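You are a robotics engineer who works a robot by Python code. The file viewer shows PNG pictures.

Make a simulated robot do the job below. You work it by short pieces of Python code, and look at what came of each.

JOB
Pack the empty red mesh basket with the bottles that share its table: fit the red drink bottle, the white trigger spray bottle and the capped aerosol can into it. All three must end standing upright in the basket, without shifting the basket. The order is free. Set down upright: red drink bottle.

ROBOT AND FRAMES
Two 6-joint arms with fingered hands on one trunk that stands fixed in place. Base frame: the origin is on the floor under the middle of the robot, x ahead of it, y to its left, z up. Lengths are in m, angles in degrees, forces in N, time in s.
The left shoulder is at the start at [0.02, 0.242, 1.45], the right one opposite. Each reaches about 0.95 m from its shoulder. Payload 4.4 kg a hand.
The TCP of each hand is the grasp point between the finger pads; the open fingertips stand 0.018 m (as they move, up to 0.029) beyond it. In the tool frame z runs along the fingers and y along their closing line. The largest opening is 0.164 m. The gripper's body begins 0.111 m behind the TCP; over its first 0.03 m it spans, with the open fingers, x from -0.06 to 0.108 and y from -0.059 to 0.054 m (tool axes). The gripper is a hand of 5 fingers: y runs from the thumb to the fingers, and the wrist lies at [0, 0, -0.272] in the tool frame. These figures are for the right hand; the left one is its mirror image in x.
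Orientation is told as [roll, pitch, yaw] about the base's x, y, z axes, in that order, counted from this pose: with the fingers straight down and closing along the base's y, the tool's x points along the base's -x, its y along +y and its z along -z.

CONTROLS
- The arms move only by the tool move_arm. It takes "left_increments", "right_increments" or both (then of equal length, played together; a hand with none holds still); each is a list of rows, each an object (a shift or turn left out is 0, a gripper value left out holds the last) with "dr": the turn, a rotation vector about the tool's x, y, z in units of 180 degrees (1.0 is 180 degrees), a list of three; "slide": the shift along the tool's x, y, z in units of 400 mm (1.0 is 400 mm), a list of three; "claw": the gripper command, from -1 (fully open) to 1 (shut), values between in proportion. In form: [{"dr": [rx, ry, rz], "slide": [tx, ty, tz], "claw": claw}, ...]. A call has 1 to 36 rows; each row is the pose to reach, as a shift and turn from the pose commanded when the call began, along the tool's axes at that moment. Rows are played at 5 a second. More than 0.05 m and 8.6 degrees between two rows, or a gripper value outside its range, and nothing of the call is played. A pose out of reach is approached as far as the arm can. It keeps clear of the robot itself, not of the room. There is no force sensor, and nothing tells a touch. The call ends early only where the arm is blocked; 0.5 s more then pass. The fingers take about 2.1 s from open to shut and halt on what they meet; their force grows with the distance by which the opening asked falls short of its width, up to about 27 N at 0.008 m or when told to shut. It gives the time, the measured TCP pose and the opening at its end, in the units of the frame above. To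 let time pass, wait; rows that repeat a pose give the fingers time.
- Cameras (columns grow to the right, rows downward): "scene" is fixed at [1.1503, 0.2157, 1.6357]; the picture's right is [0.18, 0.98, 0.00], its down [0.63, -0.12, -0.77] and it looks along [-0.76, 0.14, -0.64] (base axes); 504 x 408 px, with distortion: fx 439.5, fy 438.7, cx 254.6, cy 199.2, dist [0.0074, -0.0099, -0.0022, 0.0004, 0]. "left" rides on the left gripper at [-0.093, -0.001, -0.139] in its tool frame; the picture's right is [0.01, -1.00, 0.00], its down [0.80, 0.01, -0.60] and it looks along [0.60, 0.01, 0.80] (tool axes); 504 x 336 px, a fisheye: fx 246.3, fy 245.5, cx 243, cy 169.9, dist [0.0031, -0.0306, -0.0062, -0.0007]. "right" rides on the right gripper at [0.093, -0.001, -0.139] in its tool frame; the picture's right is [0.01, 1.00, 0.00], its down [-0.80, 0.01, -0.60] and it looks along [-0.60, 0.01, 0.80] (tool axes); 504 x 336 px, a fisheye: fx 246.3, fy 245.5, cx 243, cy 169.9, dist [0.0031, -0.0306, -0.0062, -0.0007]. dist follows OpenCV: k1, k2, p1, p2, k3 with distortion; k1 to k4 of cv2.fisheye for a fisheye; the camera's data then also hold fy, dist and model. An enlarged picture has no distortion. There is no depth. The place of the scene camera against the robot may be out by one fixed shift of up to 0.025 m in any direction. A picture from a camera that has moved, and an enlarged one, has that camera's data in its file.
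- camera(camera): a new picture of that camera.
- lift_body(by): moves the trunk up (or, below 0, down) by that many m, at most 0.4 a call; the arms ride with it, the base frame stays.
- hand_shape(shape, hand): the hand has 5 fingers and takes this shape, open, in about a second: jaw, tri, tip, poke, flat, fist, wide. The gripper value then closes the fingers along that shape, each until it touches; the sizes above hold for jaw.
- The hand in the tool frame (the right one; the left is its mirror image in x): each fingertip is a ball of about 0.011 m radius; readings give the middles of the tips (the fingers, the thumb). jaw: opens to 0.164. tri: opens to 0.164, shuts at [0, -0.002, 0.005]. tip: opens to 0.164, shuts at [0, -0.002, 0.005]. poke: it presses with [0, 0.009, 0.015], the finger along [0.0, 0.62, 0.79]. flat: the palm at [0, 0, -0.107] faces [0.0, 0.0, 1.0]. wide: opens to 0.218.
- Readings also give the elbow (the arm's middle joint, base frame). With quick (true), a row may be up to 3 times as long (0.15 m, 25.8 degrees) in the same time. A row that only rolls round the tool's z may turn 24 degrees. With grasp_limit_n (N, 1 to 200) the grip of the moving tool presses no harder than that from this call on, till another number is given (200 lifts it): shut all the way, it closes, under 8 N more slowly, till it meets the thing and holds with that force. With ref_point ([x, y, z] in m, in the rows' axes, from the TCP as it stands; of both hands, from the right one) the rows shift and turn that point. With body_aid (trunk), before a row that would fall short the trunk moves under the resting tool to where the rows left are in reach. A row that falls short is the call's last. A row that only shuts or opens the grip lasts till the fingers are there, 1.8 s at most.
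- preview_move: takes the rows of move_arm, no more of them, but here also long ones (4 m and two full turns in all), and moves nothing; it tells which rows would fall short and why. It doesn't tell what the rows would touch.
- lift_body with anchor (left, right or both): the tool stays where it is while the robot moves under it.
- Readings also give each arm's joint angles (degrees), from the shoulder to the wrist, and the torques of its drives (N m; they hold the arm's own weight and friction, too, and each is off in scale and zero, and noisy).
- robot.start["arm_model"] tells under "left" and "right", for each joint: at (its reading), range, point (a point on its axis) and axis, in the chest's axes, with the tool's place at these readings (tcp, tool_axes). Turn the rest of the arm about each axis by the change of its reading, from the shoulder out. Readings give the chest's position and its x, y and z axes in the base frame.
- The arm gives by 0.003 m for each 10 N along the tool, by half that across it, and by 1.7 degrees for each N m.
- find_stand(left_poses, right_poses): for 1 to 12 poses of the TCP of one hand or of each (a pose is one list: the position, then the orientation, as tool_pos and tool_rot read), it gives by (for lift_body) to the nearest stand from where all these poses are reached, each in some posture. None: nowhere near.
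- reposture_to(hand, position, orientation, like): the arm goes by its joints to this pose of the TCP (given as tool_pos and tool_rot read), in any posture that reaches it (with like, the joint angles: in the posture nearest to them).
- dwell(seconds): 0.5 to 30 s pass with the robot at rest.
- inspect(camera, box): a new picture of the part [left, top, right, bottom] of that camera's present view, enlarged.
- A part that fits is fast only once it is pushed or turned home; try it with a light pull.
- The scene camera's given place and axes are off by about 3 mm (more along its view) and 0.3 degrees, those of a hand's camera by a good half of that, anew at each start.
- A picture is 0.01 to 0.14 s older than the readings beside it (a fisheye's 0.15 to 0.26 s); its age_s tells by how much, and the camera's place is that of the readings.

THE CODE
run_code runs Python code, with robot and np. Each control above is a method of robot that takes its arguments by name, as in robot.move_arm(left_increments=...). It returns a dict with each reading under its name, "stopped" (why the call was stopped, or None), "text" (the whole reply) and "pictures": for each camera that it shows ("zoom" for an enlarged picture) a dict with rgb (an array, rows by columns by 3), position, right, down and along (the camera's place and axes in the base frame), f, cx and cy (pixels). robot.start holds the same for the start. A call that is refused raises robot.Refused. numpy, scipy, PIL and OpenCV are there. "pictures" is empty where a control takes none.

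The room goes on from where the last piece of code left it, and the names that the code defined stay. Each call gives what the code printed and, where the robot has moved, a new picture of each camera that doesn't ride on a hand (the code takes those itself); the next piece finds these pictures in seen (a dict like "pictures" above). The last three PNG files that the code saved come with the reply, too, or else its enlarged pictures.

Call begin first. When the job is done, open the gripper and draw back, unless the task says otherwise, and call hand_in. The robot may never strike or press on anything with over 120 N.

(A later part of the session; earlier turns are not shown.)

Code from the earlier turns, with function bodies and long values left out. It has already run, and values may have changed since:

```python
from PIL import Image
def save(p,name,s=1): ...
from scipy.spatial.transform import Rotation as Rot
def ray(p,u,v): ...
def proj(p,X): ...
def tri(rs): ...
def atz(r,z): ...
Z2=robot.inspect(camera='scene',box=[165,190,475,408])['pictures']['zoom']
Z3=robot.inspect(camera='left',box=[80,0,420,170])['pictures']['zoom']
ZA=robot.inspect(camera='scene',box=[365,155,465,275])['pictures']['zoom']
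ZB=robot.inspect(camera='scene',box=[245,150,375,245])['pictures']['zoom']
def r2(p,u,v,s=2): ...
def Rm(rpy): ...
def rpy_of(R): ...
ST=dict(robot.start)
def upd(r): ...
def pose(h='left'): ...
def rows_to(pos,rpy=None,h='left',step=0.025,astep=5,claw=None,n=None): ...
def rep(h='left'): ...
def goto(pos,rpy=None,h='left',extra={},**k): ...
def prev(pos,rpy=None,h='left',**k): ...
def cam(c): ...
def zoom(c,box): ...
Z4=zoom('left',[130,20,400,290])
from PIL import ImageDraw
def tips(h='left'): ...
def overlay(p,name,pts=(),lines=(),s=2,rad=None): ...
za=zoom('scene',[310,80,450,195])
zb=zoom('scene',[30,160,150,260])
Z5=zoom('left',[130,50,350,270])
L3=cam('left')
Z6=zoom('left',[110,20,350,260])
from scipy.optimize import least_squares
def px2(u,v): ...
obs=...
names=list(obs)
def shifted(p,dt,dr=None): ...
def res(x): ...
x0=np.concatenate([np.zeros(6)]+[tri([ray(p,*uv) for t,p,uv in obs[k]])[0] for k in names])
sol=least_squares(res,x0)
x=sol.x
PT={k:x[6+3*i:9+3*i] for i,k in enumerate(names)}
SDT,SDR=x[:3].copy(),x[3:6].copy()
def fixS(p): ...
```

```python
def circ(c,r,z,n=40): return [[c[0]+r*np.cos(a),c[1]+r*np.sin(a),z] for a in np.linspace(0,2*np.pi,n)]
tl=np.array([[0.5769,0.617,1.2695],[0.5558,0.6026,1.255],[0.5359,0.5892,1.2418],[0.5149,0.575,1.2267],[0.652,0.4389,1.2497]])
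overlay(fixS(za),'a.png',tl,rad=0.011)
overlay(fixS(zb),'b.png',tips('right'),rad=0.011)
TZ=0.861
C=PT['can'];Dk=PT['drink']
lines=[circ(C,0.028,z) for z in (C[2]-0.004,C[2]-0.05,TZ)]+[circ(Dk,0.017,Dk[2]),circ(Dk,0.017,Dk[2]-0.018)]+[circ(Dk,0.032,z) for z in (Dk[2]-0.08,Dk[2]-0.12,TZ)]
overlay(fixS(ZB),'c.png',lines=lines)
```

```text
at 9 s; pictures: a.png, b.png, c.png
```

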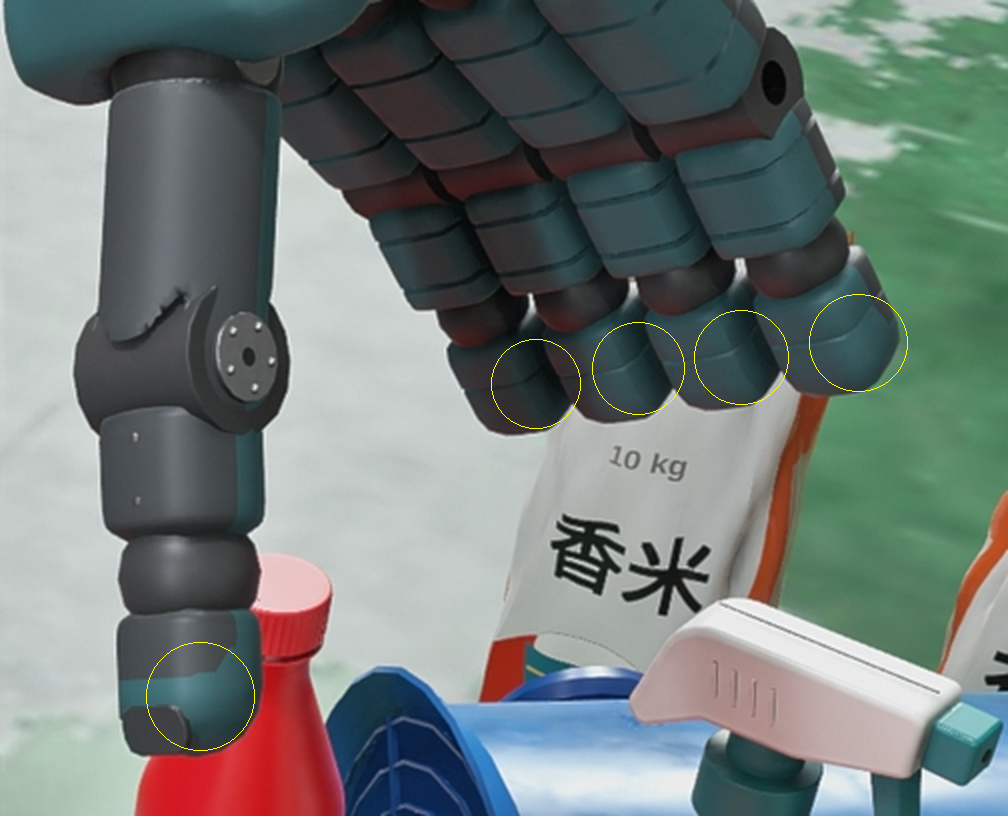

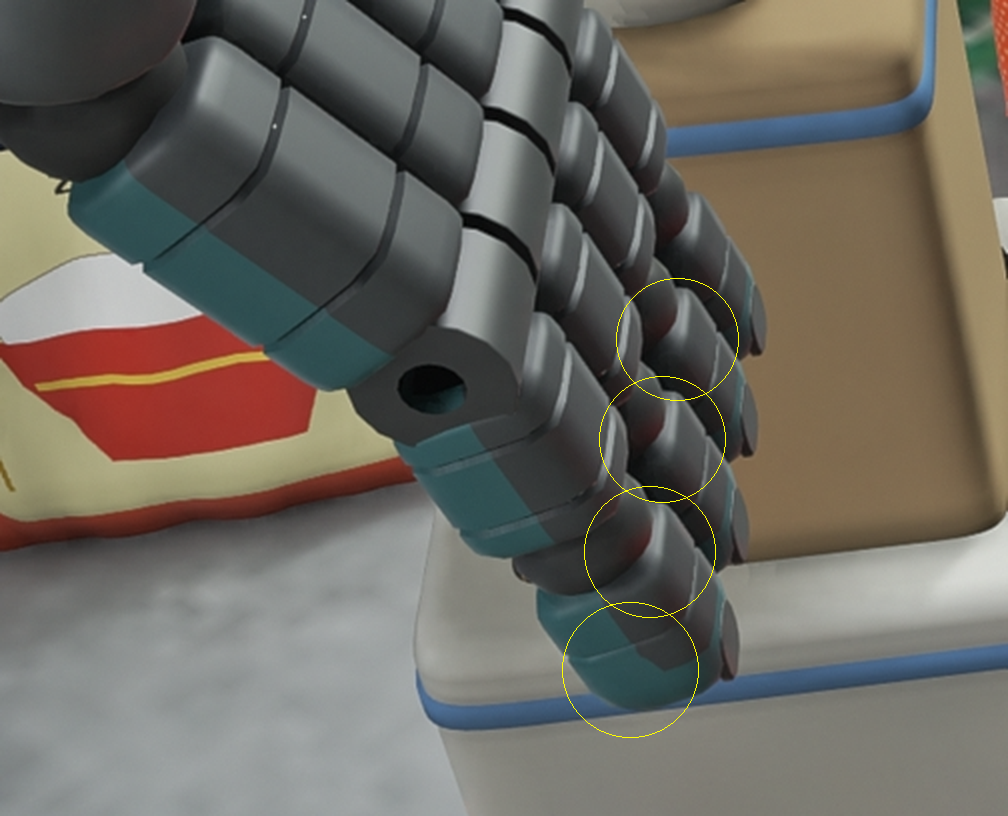

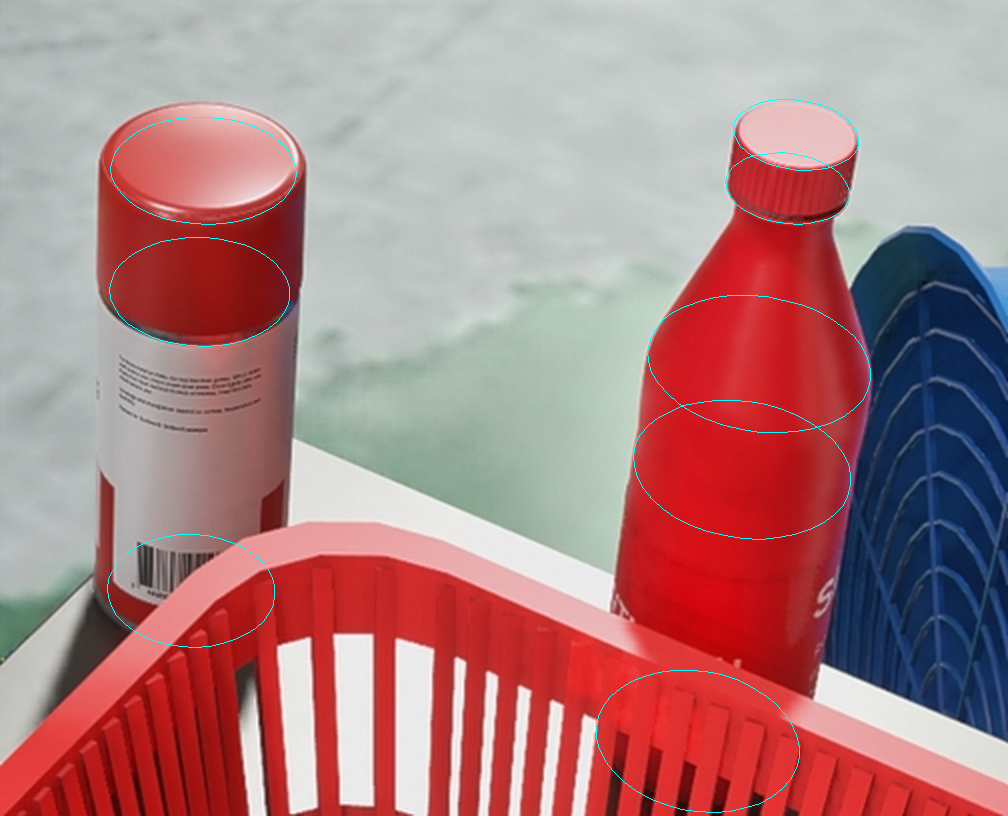

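```python
known=[(za,px2(189,693),tl[4]),(za,px2(838,342),tl[0]),(za,px2(724,358),tl[1]),(za,px2(620,371),tl[2]),(za,px2(518,385),tl[3]),(zb,px2(652,650),np.array([0.6892,0.1091,1.2158]))]
def res2(x):
    out=list(res(x))
    for p,uv,X in known:
        o,d=ray(shifted(p,x[:3],x[3:6]),*uv); out+=list(np.cross(X-o,d)/0.0015)
    return np.array(out)
sol=least_squares(res2,x); x=sol.x
print('shift',x[:3],'rot',np.degrees(x[3:6]),'cost',sol.cost)
PT={k:x[6+3*i:9+3*i] for i,k in enumerate(names)}
for k in PT: print(k,PT[k])
SDT,SDR=x[:3].copy(),x[3:6].copy()
TZ=PT['tc_nr'][2]
def sd(P2,c,th,a,b,r):
    q=(np.asarray(P2)[:,:2]-c)@np.array([[np.cos(th),-np.sin(th)],[np.sin(th),np.cos(th)]])
    d=np.abs(q)-np.array([a-r,b-r])
    return np.linalg.norm(np.maximum(d,0),axis=1)+np.minimum(d.max(1),0)-r
rimS=[ray(fixS(Z2),u,v) for u,v in [(81,205),(195,88),(454,207),(300,124),(425,290+20)]]
rimS=[ray(fixS(Z2),u,v) for u,v in [(81,205),(195,88),(454,207),(365,371),(300,125)]]
rimL=[r2(Z4,u,v) for u,v in [(217,350),(252,280),(400,246),(555,212),(640,250),(668,420),(685,600),(250,540),(300,735),(385,822),(520,800),(620,782)]]
rimL+=[r2(Z5,u,v) for u,v in [(583,255),(690,138),(900,116),(603,500),(622,750),(740,908)]]
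rimL+=[r2(Z3,u,v) for u,v in [(615,556),(400,335),(780,425),(990,220),(215,85)]]
def rr(y): return sd([atz(r,y[6]) for r in rimS+rimL],y[:2],y[2],y[3],y[4],y[5])
sb=least_squares(rr,[0.61,0.47,0.75,0.2,0.15,0.05,0.95],loss='soft_l1',f_scale=0.003); B=sb.x
print('rim',B,np.degrees(B[2]),rr(B))
fl=[r2(Z4,u,v) for u,v in [(302,395),(420,336),(515,319),(565,360),(588,500),(606,650),(500,708),(400,724),(352,670),(325,520)]]
def rf(y): return sd([atz(r,TZ+0.005) for r in fl],y[:2],y[2],y[3],y[4],y[5])
F=least_squares(rf,[0.61,0.47,0.75,0.15,0.1,0.03]).x
print('floor',F,np.degrees(F[2]),rf(F))
```

```text
shift [-0.0096  0.017  -0.0006] rot [-0.3102  0.0868  0.4273] cost 22.225644205330347
can [0.3055 0.42   1.0342]
drink [0.4059 0.5656 1.0932]
sp_rear [0.4816 0.6652 1.1253]
sp_front [0.5348 0.7031 1.1271]
tc_nr [0.5165 0.1631 0.8559]
tc_nl [0.2217 0.459  0.856 ]
tc_fl [0.5773 0.8183 0.8558]
rim [0.6109 0.4706 0.7862 0.197  0.1477 0.0535 0.9556] 45.04425051403199 [-0.002  -0.0011  0.0019  0.     -0.0005 -0.003  -0.0005 -0.001   0.0002
  0.0018  0.0007 -0.0054  0.0016 -0.0036 -0.0005  0.0013  0.0013  0.0016
 -0.0005  0.      0.0006  0.0006  0.0011 -0.0014  0.0025 -0.0025  0.0043
 -0.    ]
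floor [0.6118 0.4689 0.7698 0.1591 0.1091 0.041 ] 44.105713954903486 [ 0.0005  0.     -0.0001 -0.0008  0.0016 -0.0008 -0.      0.0002  0.0003
 -0.0008]
at 9 s; pictures: none, as the robot has not moved
```

```python
BC=np.array([0.611,0.470]); UA=np.array([1,1])/2**.5; UB=np.array([-1,1])/2**.5
def bk(a,b): return BC+a*UA+b*UB
for (a,b,z,pit,yaw) in [(0.04,0.05,1.115,0,40),(0.04,0.05,1.24,0,40),(0.06,0.05,1.115,-10,40),(0.06,0.05,1.24,-10,40),(0.08,0.0,1.115,-15,40),(0.08,0.0,1.24,-15,40),(0.03,-0.05,0.975,0,40),(0.03,-0.05,1.1,0,40),(-0.08,-0.04,0.975,0,40),(-0.08,-0.04,1.12,0,40),(-0.08,0.045,1.01,0,40),(-0.08,0.045,1.14,0,40)]:
    p=bk(a,b); print(a,b,z,pit,p,robot.find_stand(left_poses=[[float(p[0]),float(p[1]),z,0,pit,yaw]])['text'])
for ps in ([0.3055,0.42,1.10,0,0,40],[0.3055,0.42,1.10,0,0,0],[0.3055,0.42,1.10,0,-10,40],[0.3055,0.42,0.97,0,-10,40],[0.5,0.678,1.11,0,-10,35.5],[0.5,0.678,1.24,0,-10,35.5]):
    print(ps,robot.find_stand(left_poses=[ps])['text'])
r=upd(robot.hand_shape(shape='tri',hand='left')); print(r['text'])
save(cam('left'),'a.png',2)
```

```text
0.04 0.05 1.115 0 [0.6039 0.5336] by: None
0.04 0.05 1.24 0 [0.6039 0.5336] by: None
0.06 0.05 1.115 -10 [0.6181 0.5478] by: 0.0
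0.06 0.05 1.24 -10 [0.6181 0.5478] by: 0.0
0.08 0.0 1.115 -15 [0.6676 0.5266] by: 0.0
0.08 0.0 1.24 -15 [0.6676 0.5266] by: 0.0
0.03 -0.05 0.975 0 [0.6676 0.4559] by: None
0.03 -0.05 1.1 0 [0.6676 0.4559] by: None
-0.08 -0.04 0.975 0 [0.5827 0.3851] by: -0.1
-0.08 -0.04 1.12 0 [0.5827 0.3851] by: None
-0.08 0.045 1.01 0 [0.5226 0.4453] by: 0.0
-0.08 0.045 1.14 0 [0.5226 0.4453] by: None
[0.3055, 0.42, 1.1, 0, 0, 40] by: 0.0
[0.3055, 0.42, 1.1, 0, 0, 0] by: 0.0
[0.3055, 0.42, 1.1, 0, -10, 40] by: 0.0
[0.3055, 0.42, 0.97, 0, -10, 40] by: 0.0
[0.5, 0.678, 1.11, 0, -10, 35.5] by: 0.0
[0.5, 0.678, 1.24, 0, -10, 35.5] by: 0.0
clock: 9.4
left_tool_pos: [0.4452, 0.5428, 1.2462]
left_tool_rot: [0.3, -24.8, 39.9]
left_finger_gap: 0.1638
left_shape: tri
left_fingertips: [[-0.0431, 0.0926, 0.0065], [-0.0137, 0.0927, 0.0062], [0.0137, 0.0929, 0.0056], [0.0432, 0.0931, 0.0059], [0.0006, -0.0967, 0.0034]]
left_joint angles: [-4.9, 109.1, 0.0, 118.9, -100.3, 68.3, -15.8]
left_joint torques: [11.29, 18.1, -0.26, -3.78, -0.88, -0.14, -0.03]
left_elbow: [0.0505, 0.5764, 1.5609]
right_tool_pos: [0.6468, 0.018, 1.2233]
right_tool_rot: [-0.1, 0.0, -0.2]
right_finger_gap: 0.1639
right_shape: jaw
right_fingertips: [[0.0423, 0.094, 0.0074], [0.0149, 0.0931, 0.0076], [-0.0148, 0.0933, 0.0069], [-0.0429, 0.0922, 0.007], [-0.0003, -0.0959, 0.0032]]
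right_joint angles: [75.8, -5.3, 0.0, 47.2, 11.9, -116.9, -62.3]
right_joint torques: [17.35, 7.85, -0.82, 7.12, 0.17, 0.29, -0.3]
right_elbow: [0.3675, -0.1203, 1.3761]
trunk travel left (down, up): [-0.702, 0.04]
chest position: [0.0089, 0.0053, 1.4503]
chest axes: [[1.0, 0.0, -0.0065], [0.0, 1.0, -0.004], [0.0065, 0.004, 1.0]]
at 9 s; pictures: scene, a.png
```

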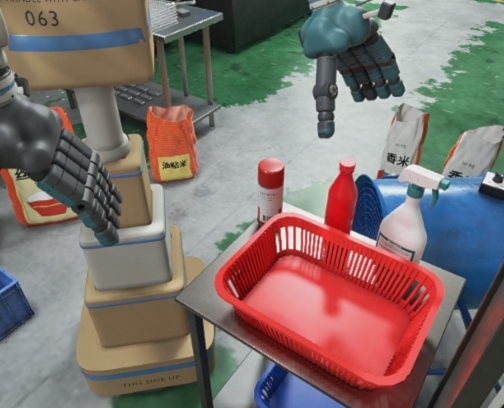

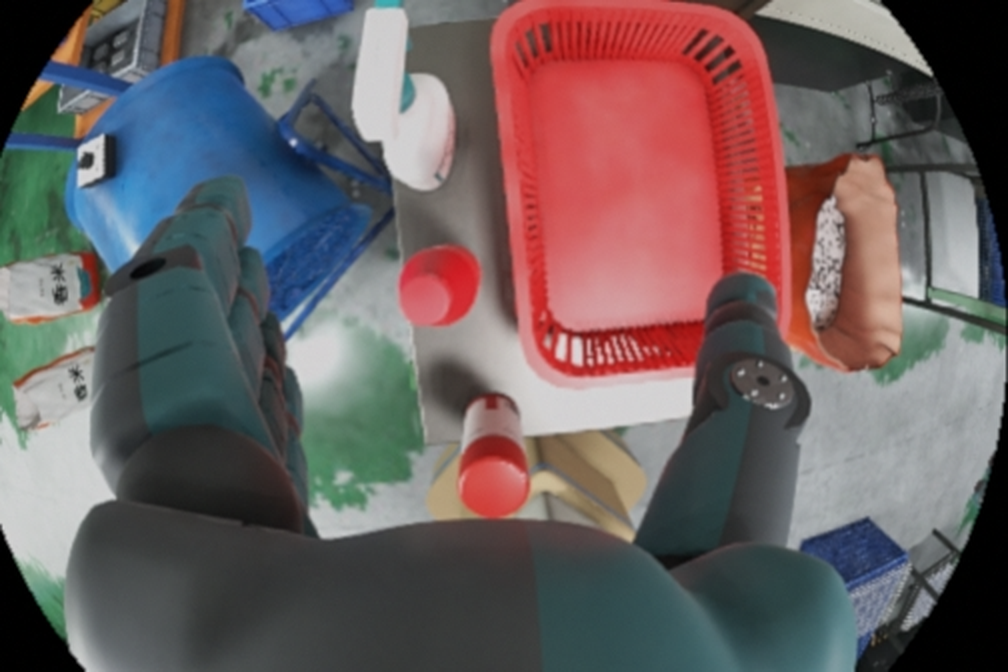

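```python
def claw(c,h='left',n=1,extra={}):
    r=upd(robot.move_arm(**{h+'_increments':[{'claw':float(c)}]*n},**extra)); rep(h); print('  tips',ST[h+'_fingertips']); return r
claw(0.25,n=2); s1=zoom('scene',[260,0,440,160]); save(s1,'a.png',2); save(cam('left'),'b.png',2)
claw(-1,n=2)
upd(robot.hand_shape(shape='jaw',hand='left'))
claw(0.25,n=2); s1=zoom('scene',[260,0,440,160]); save(s1,'c.png',2)
AM=robot.start['arm_model']['left']
def fk(q,chest=None):
    R=np.eye(3); t=np.zeros(3); pts=[]
    for i in range(7):
        a=np.array(AM['axis'][i]); p=np.array(AM['point'][i]); pts.append(R@p+t)
        if np.linalg.norm(a)<0.5: continue
        Ri=Rot.from_rotvec(a/np.linalg.norm(a)*np.radians(q[i]-AM['at'][i])).as_matrix()
        t=R@(p-Ri@p)+t; R=R@Ri
    cp=np.array(ST['chest position']) if chest is None else chest; CR=np.array(ST['chest axes']).T
    return cp+CR@(R@np.array(AM['tcp'])+t), CR@R@np.array(AM['tool_axes']).T, [cp+CR@p for p in pts]
idx=[0,1,3,4,5,6]
def ik(pos,rpy,q0=None,chest=None):
    q0=np.array(ST['left_joint angles'] if q0 is None else q0,float); Rt=Rm(rpy)
    lo=np.array([AM['range'][i][0] for i in idx]);hi=np.array([AM['range'][i][1] for i in idx])
    def f(y):
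        q=q0.copy();q[idx]=y; p,R,_=fk(q,chest)
        return np.concatenate([p-pos,0.2*Rot.from_matrix(R@Rt.T).as_rotvec()])
    s=least_squares(f,np.clip(q0[idx],lo+.01,hi-.01),bounds=(lo,hi),x_scale=30); q=q0.copy();q[idx]=s.x
    return q,np.linalg.norm(s.fun)
p,R,_=fk(ST['left_joint angles']); print(p,rpy_of(R))
for pos,rpy in [([0.3055,0.42,1.12],[0,-10,40]),([0.3055,0.42,0.97],[0,-10,40]),([0.3055,0.42,1.12],[0,-15,40]),([0.3055,0.42,0.97],[0,-15,40]),([0.406,0.566,1.0],[0,-15,40]),([0.406,0.566,1.15],[0,-15,40]),([0.5,0.678,1.11],[0,-12,35.5]),([0.62,0.55,1.11],[0,-12,40]),([0.62,0.55,1.24],[0,-12,40]),([0.6,0.40,0.975],[0,-10,40]),([0.6,0.40,1.12],[0,-10,40]),([0.6,0.40,0.975],[0,-15,40]),([0.6,0.40,1.12],[0,-15,40]),([0.6,0.40,1.12],[0,-15,15]),([0.52,0.44,1.0],[0,-10,40]),([0.52,0.44,1.14],[0,-10,40])]:
    q,e=ik(np.array(pos),rpy); print(pos,rpy,q.round(0),round(e,4),fk(q)[2][3])
```

```text
t 12.4 stopped None pos [0.4453, 0.5429, 1.2462] rot [0.3, -24.8, 39.9] gap 0.0617
  q [-4.9, 109.1, 0.0, 118.8, -100.3, 68.3, -15.8] tau [10.88, 17.72, -0.2, -3.89, -0.86, -0.26, -0.01] elbow [0.0505, 0.5764, 1.5609] chest [0.009, 0.0053, 1.4503]
  tips [[-0.0433, 0.0417, 0.0069], [-0.0136, 0.0419, 0.0066], [0.0142, 0.0416, 0.0063], [0.0421, 0.042, 0.007], [0.0001, -0.0456, 0.0027]]
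t 14.4 stopped None pos [0.4453, 0.543, 1.2462] rot [0.3, -24.8, 39.9] gap 0.1631
  q [-4.9, 109.1, 0.0, 118.8, -100.3, 68.3, -15.8] tau [10.9, 17.63, -0.21, -3.89, -0.86, -0.23, -0.03] elbow [0.0505, 0.5764, 1.5609] chest [0.009, 0.0053, 1.4503]
  tips [[-0.0429, 0.093, 0.0073], [-0.0139, 0.0932, 0.0063], [0.0145, 0.0933, 0.0071], [0.0431, 0.0932, 0.0071], [0.0001, -0.0972, 0.0028]]
t 18.2 stopped None pos [0.4453, 0.543, 1.2462] rot [0.3, -24.8, 39.9] gap 0.0603
  q [-4.9, 109.1, 0.0, 118.8, -100.3, 68.3, -15.8] tau [10.83, 17.72, -0.17, -3.95, -0.85, -0.26, -0.01] elbow [0.0505, 0.5764, 1.5609] chest [0.009, 0.0053, 1.4503]
  tips [[-0.0425, 0.0422, 0.007], [-0.0132, 0.0419, 0.0067], [0.0136, 0.0424, 0.007], [0.0432, 0.0424, 0.0076], [-0.0001, -0.0442, 0.0035]]
[0.4377 0.5363 1.2516] [  0.2284 -25.2759  40.0764]
[0.3055, 0.42, 1.12] [0, -10, 40] [ -13.   87.    0.  138. -111.   82.   -4.] 0.0 [0.0179 0.5954 1.4316]
[0.3055, 0.42, 0.97] [0, -10, 40] [ -16.   42.    0.  126. -147.   97.  -32.] 0.0 [-0.0436  0.4767  1.1933]
[0.3055, 0.42, 1.12] [0, -15, 40] [ -15.   86.    0.  142. -118.   84.   -1.] 0.0 [0.0116 0.5947 1.4221]
[0.3055, 0.42, 0.97] [0, -15, 40] [ -18.   38.    0.  129. -154.   95.  -34.] 0.0 [-0.0613  0.4586  1.1824]
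[0.406, 0.566, 1.0] [0, -15, 40] [  -5.   60.    0.  102. -132.   82.  -40.] 0.0 [0.0253 0.5465 1.2706]
[0.406, 0.566, 1.15] [0, -15, 40] [  -7.   90.    0.  111. -105.   76.  -29.] 0.0 [0.0353 0.5957 1.4517]
[0.5, 0.678, 1.11] [0, -12, 35.5] [  21.   65.    0.   70. -124.   90.  -67.] 0.0 [0.1433 0.5521 1.3274]
[0.62, 0.55, 1.11] [0, -12, 40] [  41.   44.    0.   63. -148.   99.  -59.] 0.0 [0.2645 0.4557 1.2944]
[0.62, 0.55, 1.24] [0, -12, 40] [  51.   49.    0.   65. -145.  111.  -58.] 0.0 [0.2886 0.4669 1.3566]
[0.6, 0.4, 0.975] [0, -10, 40] [  31.   24.    0.   72. -163.   96.  -49.] 0.0 [0.2393 0.3667 1.1962]
[0.6, 0.4, 1.12] [0, -10, 40] [  38.   31.    0.   83. -155.  114.  -45.] 0.0 [0.2707 0.3964 1.2434]
[0.6, 0.4, 0.975] [0, -15, 40] [  28.   24.    0.   77. -164.   93.  -49.] 0.007 [0.2219 0.3692 1.1844]
[0.6, 0.4, 1.12] [0, -15, 40] [  36.   30.    0.   88. -159.  112.  -45.] 0.0 [0.2591 0.3929 1.2288]
[0.6, 0.4, 1.12] [0, -15, 15] [  33.   34.    0.   90. -149.  108.  -67.] 0.0 [0.243  0.4188 1.2323]
[0.52, 0.44, 1.0] [0, -10, 40] [  19.   34.    0.   91. -153.  102.  -46.] 0.0 [0.167  0.4279 1.1853]
[0.52, 0.44, 1.14] [0, -10, 40] [  27.   45.    0.  100. -137.  115.  -37.] 0.0054 [0.1973 0.4774 1.2492]
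at 18 s; pictures: scene, a.png, b.png, c.png
```

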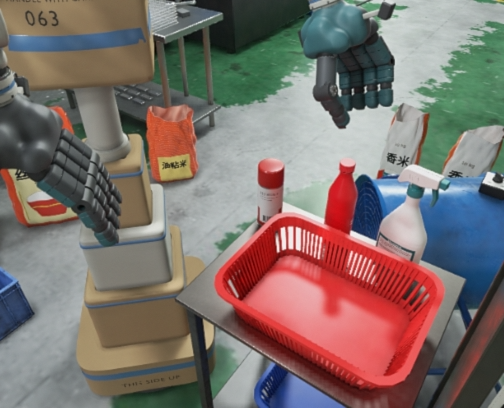

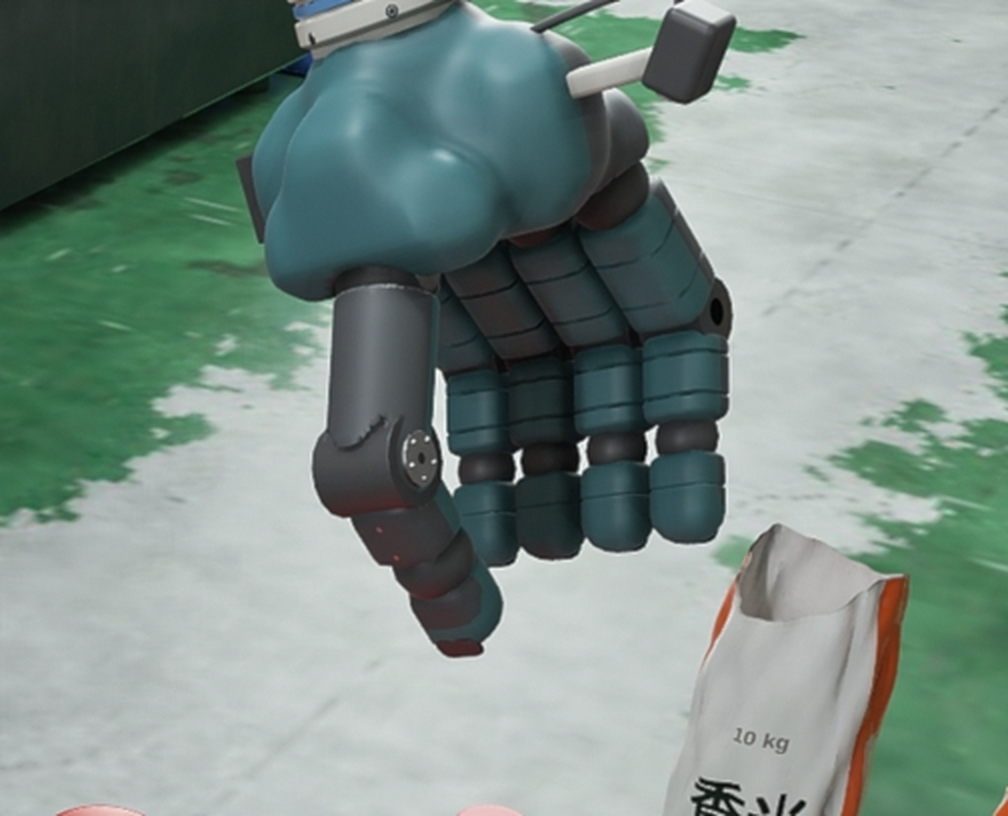

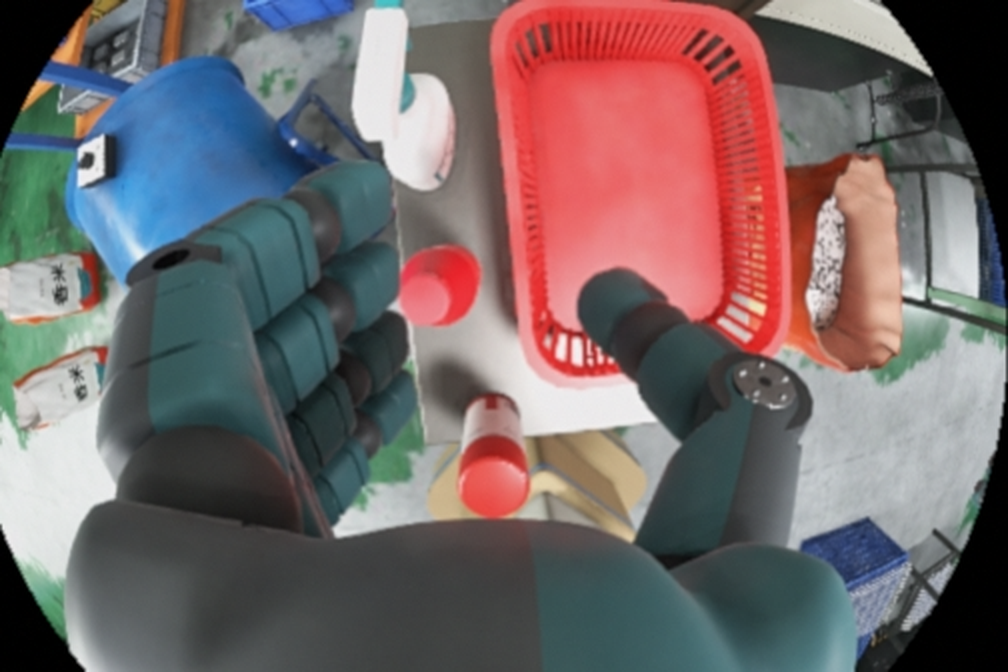

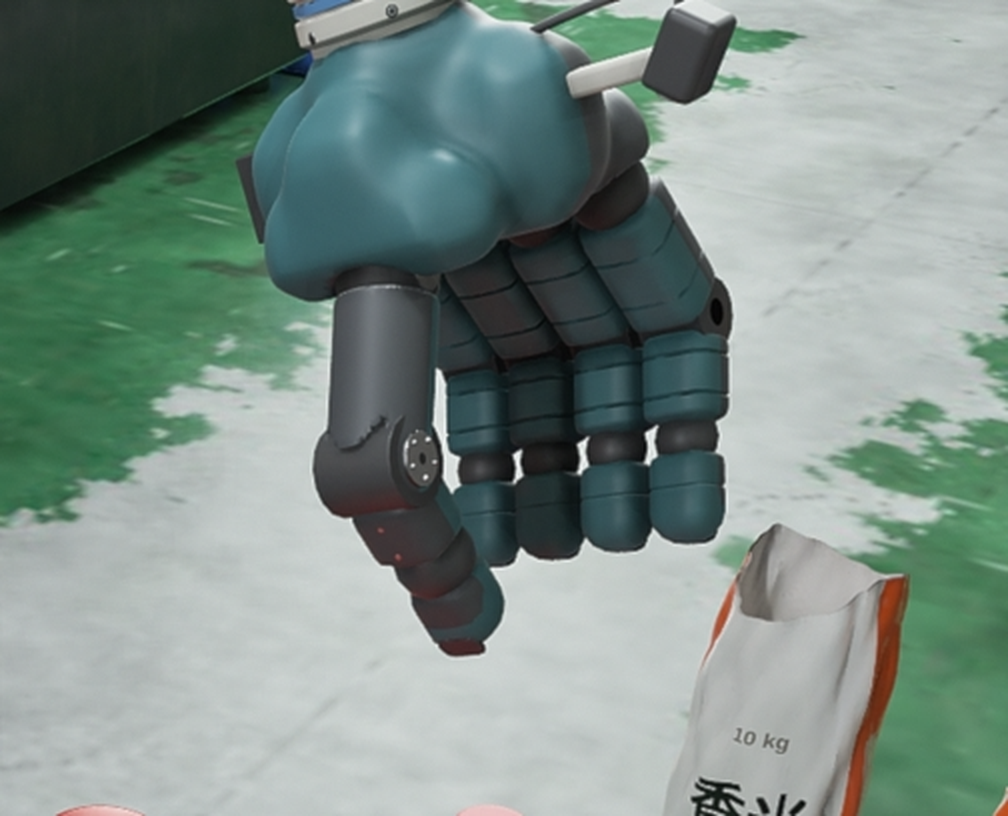

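```python
def prevw(wps,h='left'):
    p0,R0_=pose(h); rows=[]
    for pos,rpy in wps:
        d=R0_.T@(np.array(pos,float)-p0); rv=Rot.from_matrix(R0_.T@Rm(rpy)).as_rotvec()
        rows.append({'slide':[float(x) for x in d/0.4],'dr':[float(x) for x in rv/np.pi]})
    r=robot.preview_move(**{h+'_increments':rows}); print(r['text'].split('\n')[0]); return r
C=PT['can']; Dk=PT['drink']
pc=bk(-0.01,-0.03); print(pc)
for o in ([0,-10,25],[0,-15,25],[0,-12,35],[0,-15,10]):
    W=[([0.42,0.50,1.17],o),([C[0],C[1],1.11],o),([C[0],C[1],0.974],o),([C[0],C[1],1.11],o),([0.45,0.42,1.11],o),([0.53,0.43,1.11],o),([pc[0],pc[1],1.11],o),([pc[0],pc[1],0.975],o)]
    print(o); prevw(W)
    q=None
    for pos,rpy in W:
        q,e=ik(np.array(pos),rpy,q); print('   ',np.round(pos,3),q.round(0),round(e,4),fk(q)[2][3])
```

```text
[0.6251 0.4417]
[0, -10, 25]
every row is in reach
    [0.42 0.5  1.17] [   6.   79.    0.  113. -106.   93.  -41.] 0.0 [0.0714 0.5866 1.3864]
    [0.305 0.42  1.11 ] [ -19.   93.    0.  137. -111.   72.  -18.] 0.0 [0.0152 0.5955 1.4675]
    [0.305 0.42  0.974] [ -17.   46.    0.  126. -142.   92.  -45.] 0.0 [-0.0499  0.4946  1.2124]
    [0.305 0.42  1.11 ] [ -19.   93.    0.  137. -111.   72.  -18.] 0.0 [0.0152 0.5955 1.4675]
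    [0.45 0.42 1.11] [  14.   49.    0.  115. -131.  112.  -43.] 0.0 [0.1298 0.5032 1.2368]
    [0.53 0.43 1.11] [  26.   41.    0.   98. -141.  112.  -54.] 0.0 [0.1979 0.4611 1.2322]
    [0.625 0.442 1.11 ] [  40.   36.    0.   73. -151.  106.  -64.] 0.0 [0.2748 0.4159 1.2642]
    [0.625 0.442 0.975] [  35.   29.    0.   61. -157.   89.  -69.] 0.0 [0.2568 0.3881 1.2234]
[0, -15, 25]
left hand would fall short: row 2, 4 (row 2: the arm can't take that pose from this posture; short by 0.066 m and 0.0 degrees; another posture of the arm reaches the last pose; with body_aid the robot looks for a place from which the rows are in reach)
    [0.42 0.5  1.17] [   1.   85.    0.  117. -106.   84.  -37.] 0.0 [0.0526 0.5931 1.4182]
    [0.305 0.42  1.11 ] [ -25.  102.    0.  141. -118.   61.   -9.] 0.0 [0.0251 0.5895 1.5173]
    [0.305 0.42  0.974] [ -21.   45.    0.  129. -148.   88.  -45.] 0.0 [-0.0707  0.486   1.2101]
    [0.305 0.42  1.11 ] [ -25.  102.    0.  141. -118.   61.   -9.] 0.0 [0.0251 0.5895 1.5173]
    [0.45 0.42 1.11] [  11.   50.    0.  119. -134.  108.  -42.] 0.0 [0.1131 0.5066 1.2336]
    [0.53 0.43 1.11] [  23.   42.    0.  103. -143.  109.  -52.] 0.0 [0.1812 0.4646 1.224 ]
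    [0.625 0.442 1.11 ] [  37.   36.    0.   80. -152.  103.  -63.] 0.0 [0.2578 0.4209 1.249 ]
    [0.625 0.442 0.975] [  31.   29.    0.   68. -159.   87.  -67.] 0.0 [0.2357 0.3905 1.2063]
[0, -12, 35]
every row is in reach
    [0.42 0.5  1.17] [   6.   77.    0.  115. -109.   95.  -30.] 0.0 [0.0729 0.5851 1.3795]
    [0.305 0.42  1.11 ] [ -16.   86.    0.  139. -116.   81.   -8.] 0.0 [0.0094 0.5947 1.423 ]
    [0.305 0.42  0.974] [ -17.   43.    0.  128. -147.   94.  -36.] 0.0 [-0.0527  0.4796  1.1983]
    [0.305 0.42  1.11 ] [ -16.   86.    0.  139. -116.   81.   -8.] 0.0 [0.0094 0.5947 1.423 ]
    [0.45 0.42 1.11] [  14.   47.    0.  116. -136.  114.  -34.] 0.0 [0.1318 0.4938 1.2268]
    [0.53 0.43 1.11] [  26.   40.    0.  100. -145.  113.  -44.] 0.0 [0.198  0.4537 1.2252]
    [0.625 0.442 1.11 ] [  40.   34.    0.   75. -154.  106.  -54.] 0.0 [0.2731 0.4109 1.2577]
    [0.625 0.442 0.975] [  34.   28.    0.   63. -160.   89.  -58.] 0.0 [0.2529 0.383  1.2166]
[0, -15, 10]
left hand would fall short: row 1, 2, 4 (row 1: the arm can't take that pose from this posture; short by 0.079 m and 28.0 degrees; another posture of the arm reaches the last pose; with body_aid the robot looks for a place from which the rows are in reach)
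    [0.42 0.5  1.17] [ -4.  91.   0. 116. -99.  73. -54.] 0.0 [0.0419 0.5953 1.4578]
    [0.305 0.42  1.11 ] [ -30.  110.    0.  139. -117.   50.  -21.] 0.0083 [0.0461 0.5772 1.5602]
    [0.305 0.42  0.974] [ -23.   50.    0.  128. -141.   81.  -58.] 0.0 [-0.0759  0.5083  1.237 ]
    [0.305 0.42  1.11 ] [ -30.  110.    0.  139. -117.   50.  -21.] 0.0083 [0.0461 0.5772 1.5602]
    [0.45 0.42 1.11] [   9.   54.    0.  118. -128.  102.  -55.] 0.0 [0.099  0.5255 1.2532]
    [0.53 0.43 1.11] [  21.   45.    0.  102. -137.  105.  -66.] 0.0 [0.1706 0.4805 1.2334]
    [0.625 0.442 1.11 ] [  36.   38.    0.   79. -146.  101.  -77.] 0.0 [0.2507 0.4334 1.2528]
    [0.625 0.442 0.975] [  30.   31.    0.   68. -153.   85.  -82.] 0.0 [0.2303 0.4018 1.209 ]
at 18 s; pictures: scene
```

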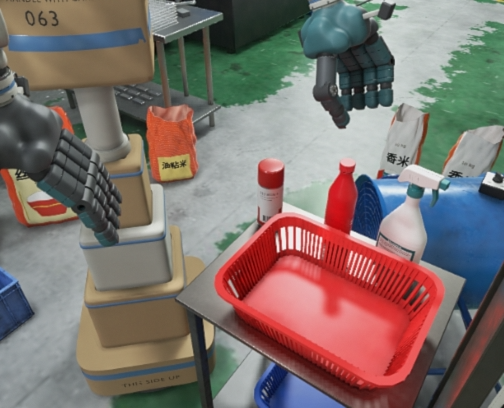

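```python
def goto(pos,rpy=None,h='left',extra={},hold=2,**k):
    rows=rows_to(pos,rpy,h,**k); rows=rows+[rows[-1]]*min(hold,36-len(rows))
    r=upd(robot.move_arm(**{h+'_increments':rows},**extra))
    first=r['text'].split('\n')[0]
    if not first.startswith('clock'): print('!!',r['text'].split('clock')[0])
    rep(h); e=np.array(ST[h+'_tool_pos'])-np.array(pos); print('  err',e); return r
O=[0,-10,40]
prevw([([0.43,0.53,1.19],O),([0.36,0.47,1.16],O),([C[0],C[1],1.11],O)])
goto([0.43,0.53,1.19],O,claw=-0.4)
goto([0.36,0.47,1.15],O)
La=zoom('left',[130,40,360,270]); save(La,'a.png',2)
goto([C[0],C[1],1.10],O)
Lb=zoom('left',[130,40,360,270]); overlay(Lb,'b.png',pts=[C],lines=[circ(C,0.031,C[2]-0.005),circ(C,0.031,TZ)])
Sb=fixS(zoom('scene',[210,70,390,240])); overlay(Sb,'c.png',tips(),rad=0.011)
```

```text
every row is in reach
t 20.4 stopped None pos [0.4278, 0.531, 1.1902] rot [-0.1, -10.3, 40.0] gap 0.1161
  q [7.7, 83.6, 0.0, 110.7, -102.7, 93.9, -28.0] tau [11.9, 19.68, -0.26, -0.69, -0.19, -0.22, -0.02] elbow [0.0708, 0.5926, 1.4104] chest [0.0101, 0.0061, 1.4472]
  err [-0.0022  0.001   0.0002]
t 22.9 stopped None pos [0.3599, 0.4695, 1.1511] rot [-0.2, -10.1, 40.2] gap 0.1161
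  q [-9.9, 98.0, 0.0, 127.7, -99.7, 74.8, -12.1] tau [8.89, 15.76, -0.1, -1.77, -0.21, 0.09, -0.02] elbow [0.0369, 0.5926, 1.4942] chest [0.0103, 0.0068, 1.4475]
  err [-0.0001 -0.0005  0.0011]
t 25.2 stopped None pos [0.3039, 0.4192, 1.1002] rot [0.2, -9.7, 40.0] gap 0.1161
  q [-13.7, 81.2, 0.0, 139.2, -115.3, 86.8, -5.1] tau [6.81, 14.28, -0.22, 1.24, -0.32, 0.05, -0.03] elbow [0.0086, 0.5932, 1.3922] chest [0.0081, 0.0058, 1.4492]
  err [-0.0016 -0.0008  0.0002]
at 25 s; pictures: scene, a.png, b.png, c.png
```

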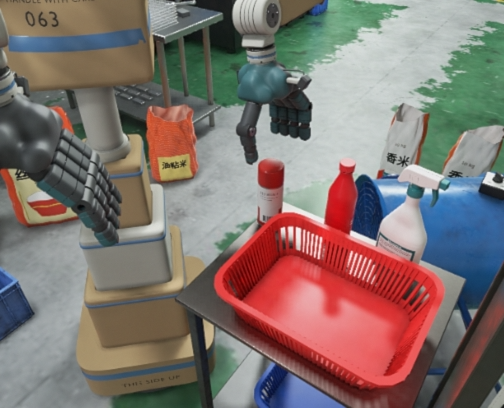

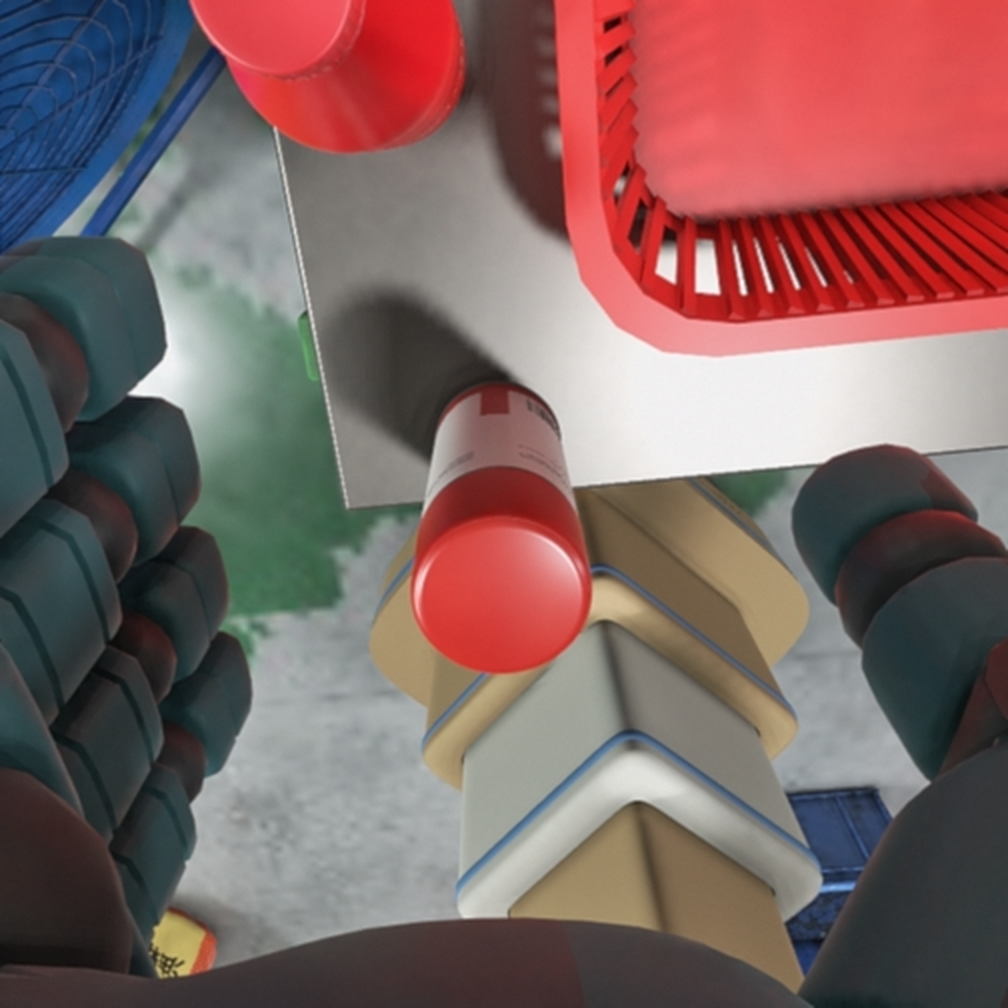

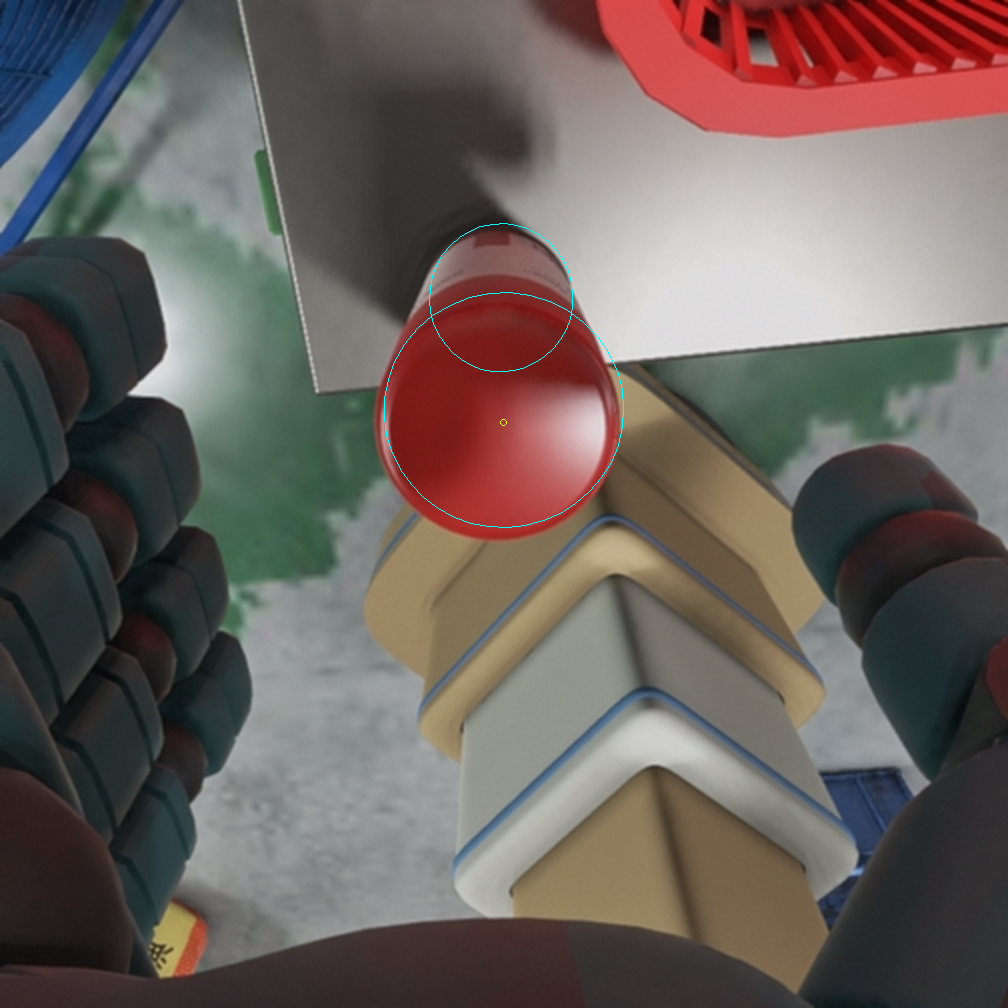

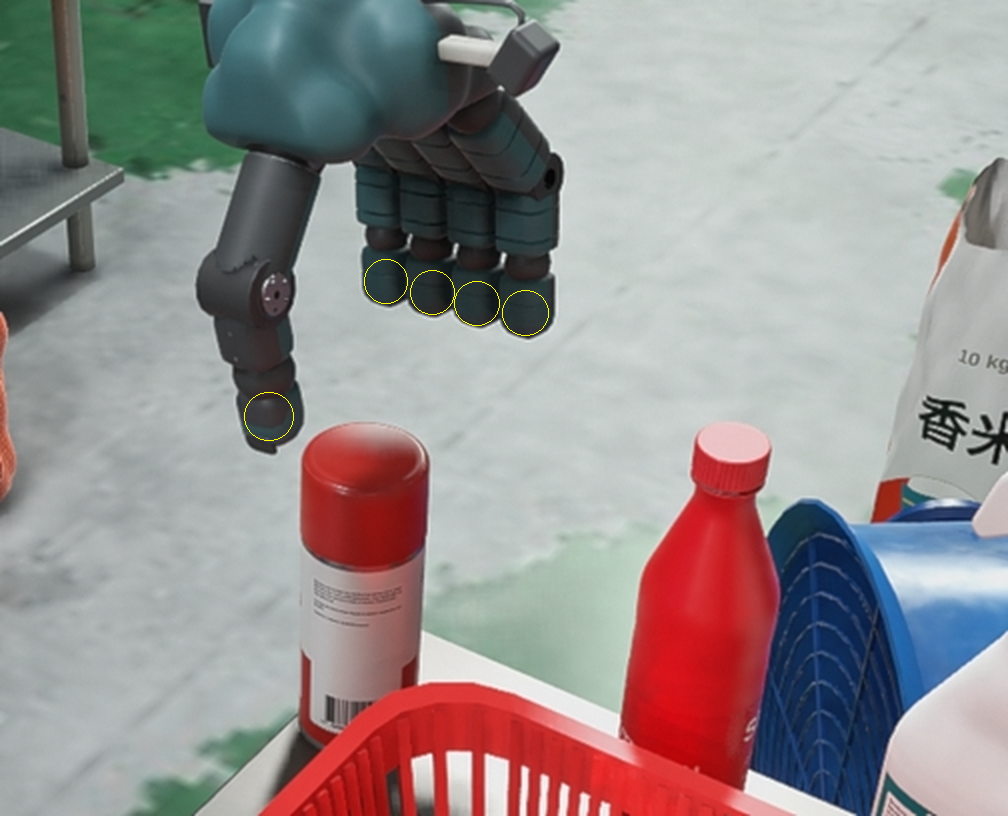

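```python
C2,e=tri([r2(La,502,594),r2(Lb,498,422),r2(fixS(ZB),203,160)]); print(C2,e)
print('corner',tri([r2(La,346,509),r2(Lb,316,394),r2(Z6,472,832),r2(Z3,547,686)]))
GC=np.array([C2[0],C2[1],0.972])
goto([GC[0],GC[1],1.02],O,step=0.02)
goto(GC,O,step=0.015)
Lb=zoom('left',[110,20,380,290]); save(Lb,'a.png',2)
Sb=fixS(zoom('scene',[200,110,380,270])); overlay(Sb,'b.png',tips(),rad=0.011)
```

```text
[0.3043 0.4202 1.0331] [0.0003688888037972673, 0.0009102804734077199, 0.0005851825900770053]
corner (array([0.2215, 0.4589, 0.8569]), [0.0008232091299452937, 0.0006073789526390194, 0.0025173167859319856, 0.0013464041149457238])
t 27.7 stopped None pos [0.3069, 0.4202, 1.0201] rot [-0.1, -10.0, 39.8] gap 0.1161
  q [-15.2, 53.3, 0.0, 133.2, -136.8, 98.0, -22.1] tau [5.88, 12.07, -0.14, 4.34, -0.34, -0.08, -0.01] elbow [-0.03, 0.5257, 1.2433] chest [0.0078, 0.0054, 1.4492]
  err [0.0026 0.     0.0001]
t 29.3 stopped None pos [0.3036, 0.4203, 0.9704] rot [-0.1, -10.0, 39.8] gap 0.1161
  q [-17.2, 42.9, 0.0, 128.2, -146.5, 96.5, -31.0] tau [4.27, 10.72, -0.22, 6.18, -0.34, -0.11, -0.01] elbow [-0.0476, 0.4797, 1.195] chest [0.008, 0.0043, 1.4497]
  err [-0.0007  0.0001 -0.0016]
at 29 s; pictures: scene, a.png, b.png
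```

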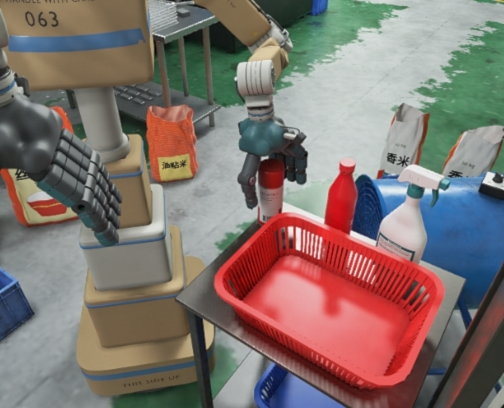

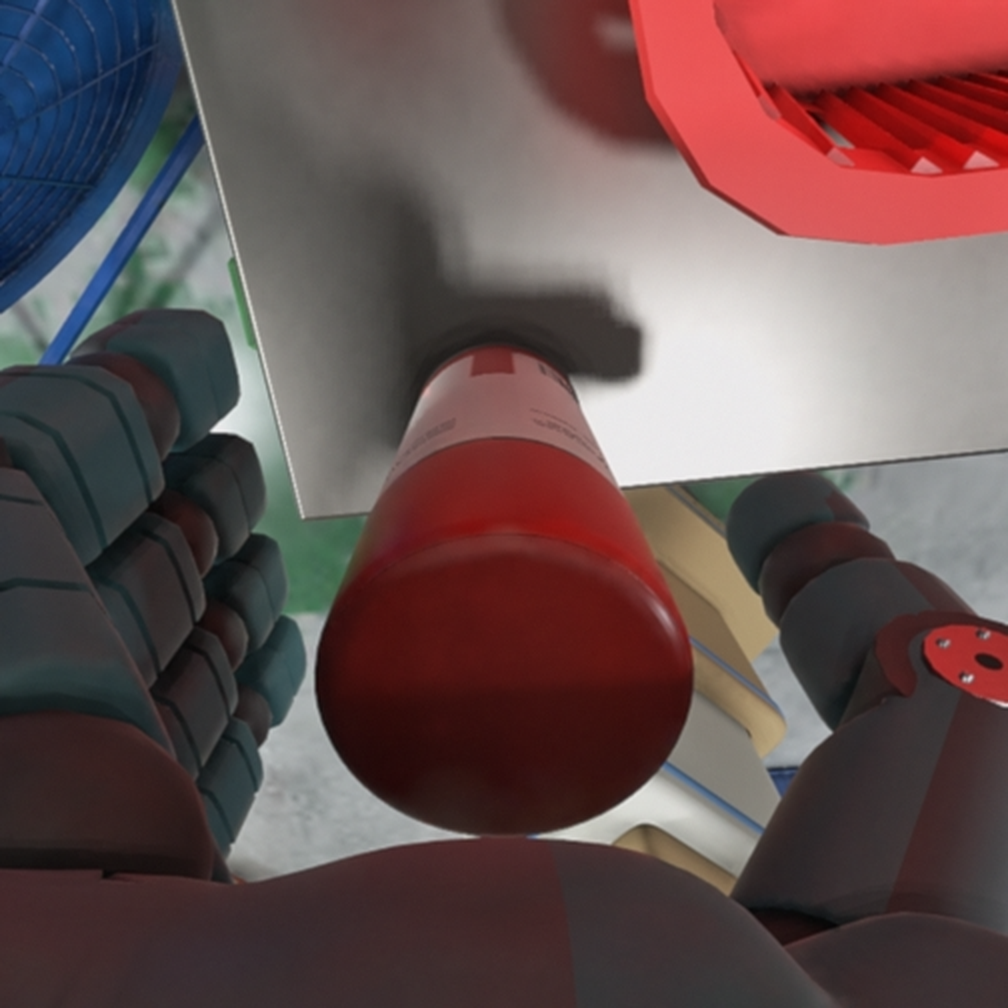

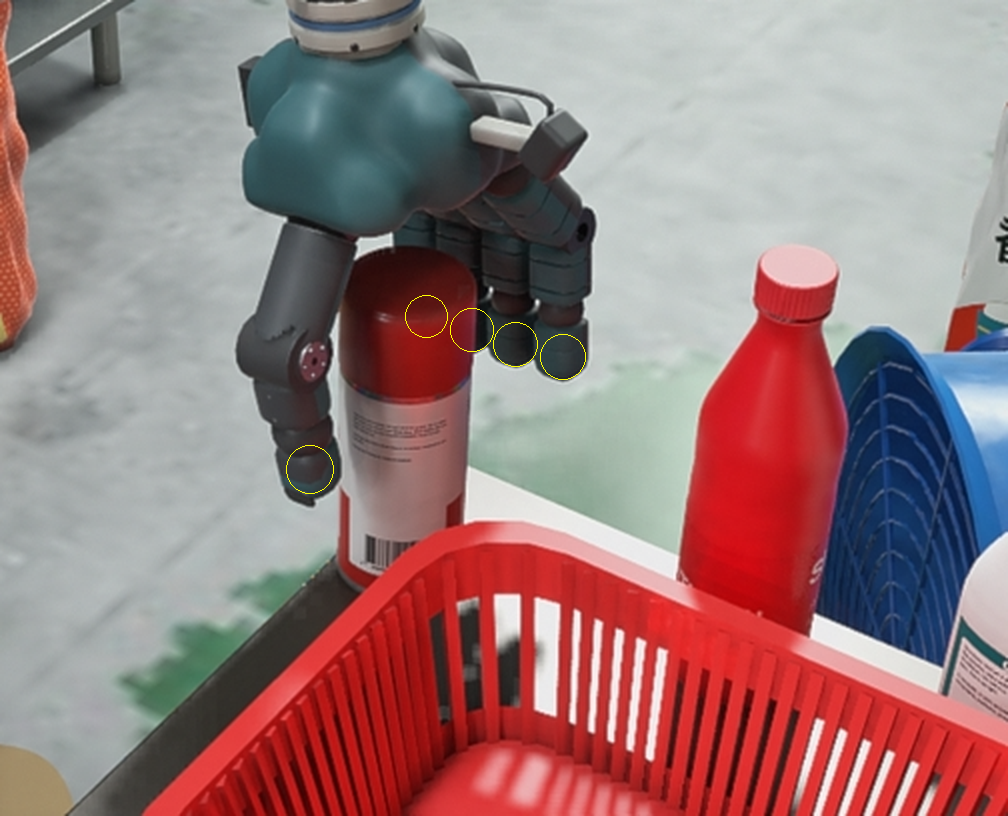

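```python
def cg(g): return float(np.clip(1-2*g/0.164,-1,1))
def grip(g0,g1,n,hold=2,extra={}):
    rows=[{'claw':cg(g)} for g in np.linspace(g0,g1,n+1)[1:]]
    rows+= [rows[-1]]*hold
    r=upd(robot.move_arm(left_increments=rows,**extra)); rep(); print('  tips',ST['left_fingertips']); return r
grip(0.115,0.072,4,hold=0)
grip(0.072,0.044,7)
PICK_C=pose()
Lb=zoom('left',[110,20,380,290]); save(Lb,'a.png',2)
Sb=fixS(zoom('scene',[200,110,380,270])); overlay(Sb,'b.png',lines=[circ(C2,0.031,C2[2]-0.005),circ(C2,0.031,TZ)])
```

```text
t 32.4 stopped None pos [0.3038, 0.4201, 0.9705] rot [-0.1, -10.1, 39.8] gap 0.0681
  q [-17.2, 42.9, 0.0, 128.3, -146.5, 96.5, -30.9] tau [4.19, 11.69, -0.12, 5.78, -0.22, -0.25, 0.03] elbow [-0.0476, 0.4797, 1.195] chest [0.0082, 0.0041, 1.4497]
  tips [[-0.0429, 0.0472, 0.0076], [-0.0138, 0.0472, 0.0072], [0.0148, 0.0475, 0.0068], [0.0429, 0.0472, 0.0078], [-0.0001, -0.048, 0.0031]]
t 34.8 stopped None pos [0.3034, 0.4207, 0.9705] rot [0.1, -10.1, 39.8] gap 0.0585
  q [-17.2, 42.9, 0.0, 128.2, -146.5, 96.6, -30.9] tau [4.38, 11.66, -0.25, 6.08, -0.31, -0.28, 0.04] elbow [-0.0476, 0.4797, 1.195] chest [0.0081, 0.0042, 1.4497]
  tips [[-0.0429, 0.0408, 0.0064], [-0.014, 0.0413, 0.0058], [0.014, 0.0407, 0.006], [0.0423, 0.0412, 0.0059], [0.0003, -0.0408, 0.0021]]
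at 35 s; pictures: scene, a.png, b.png
```

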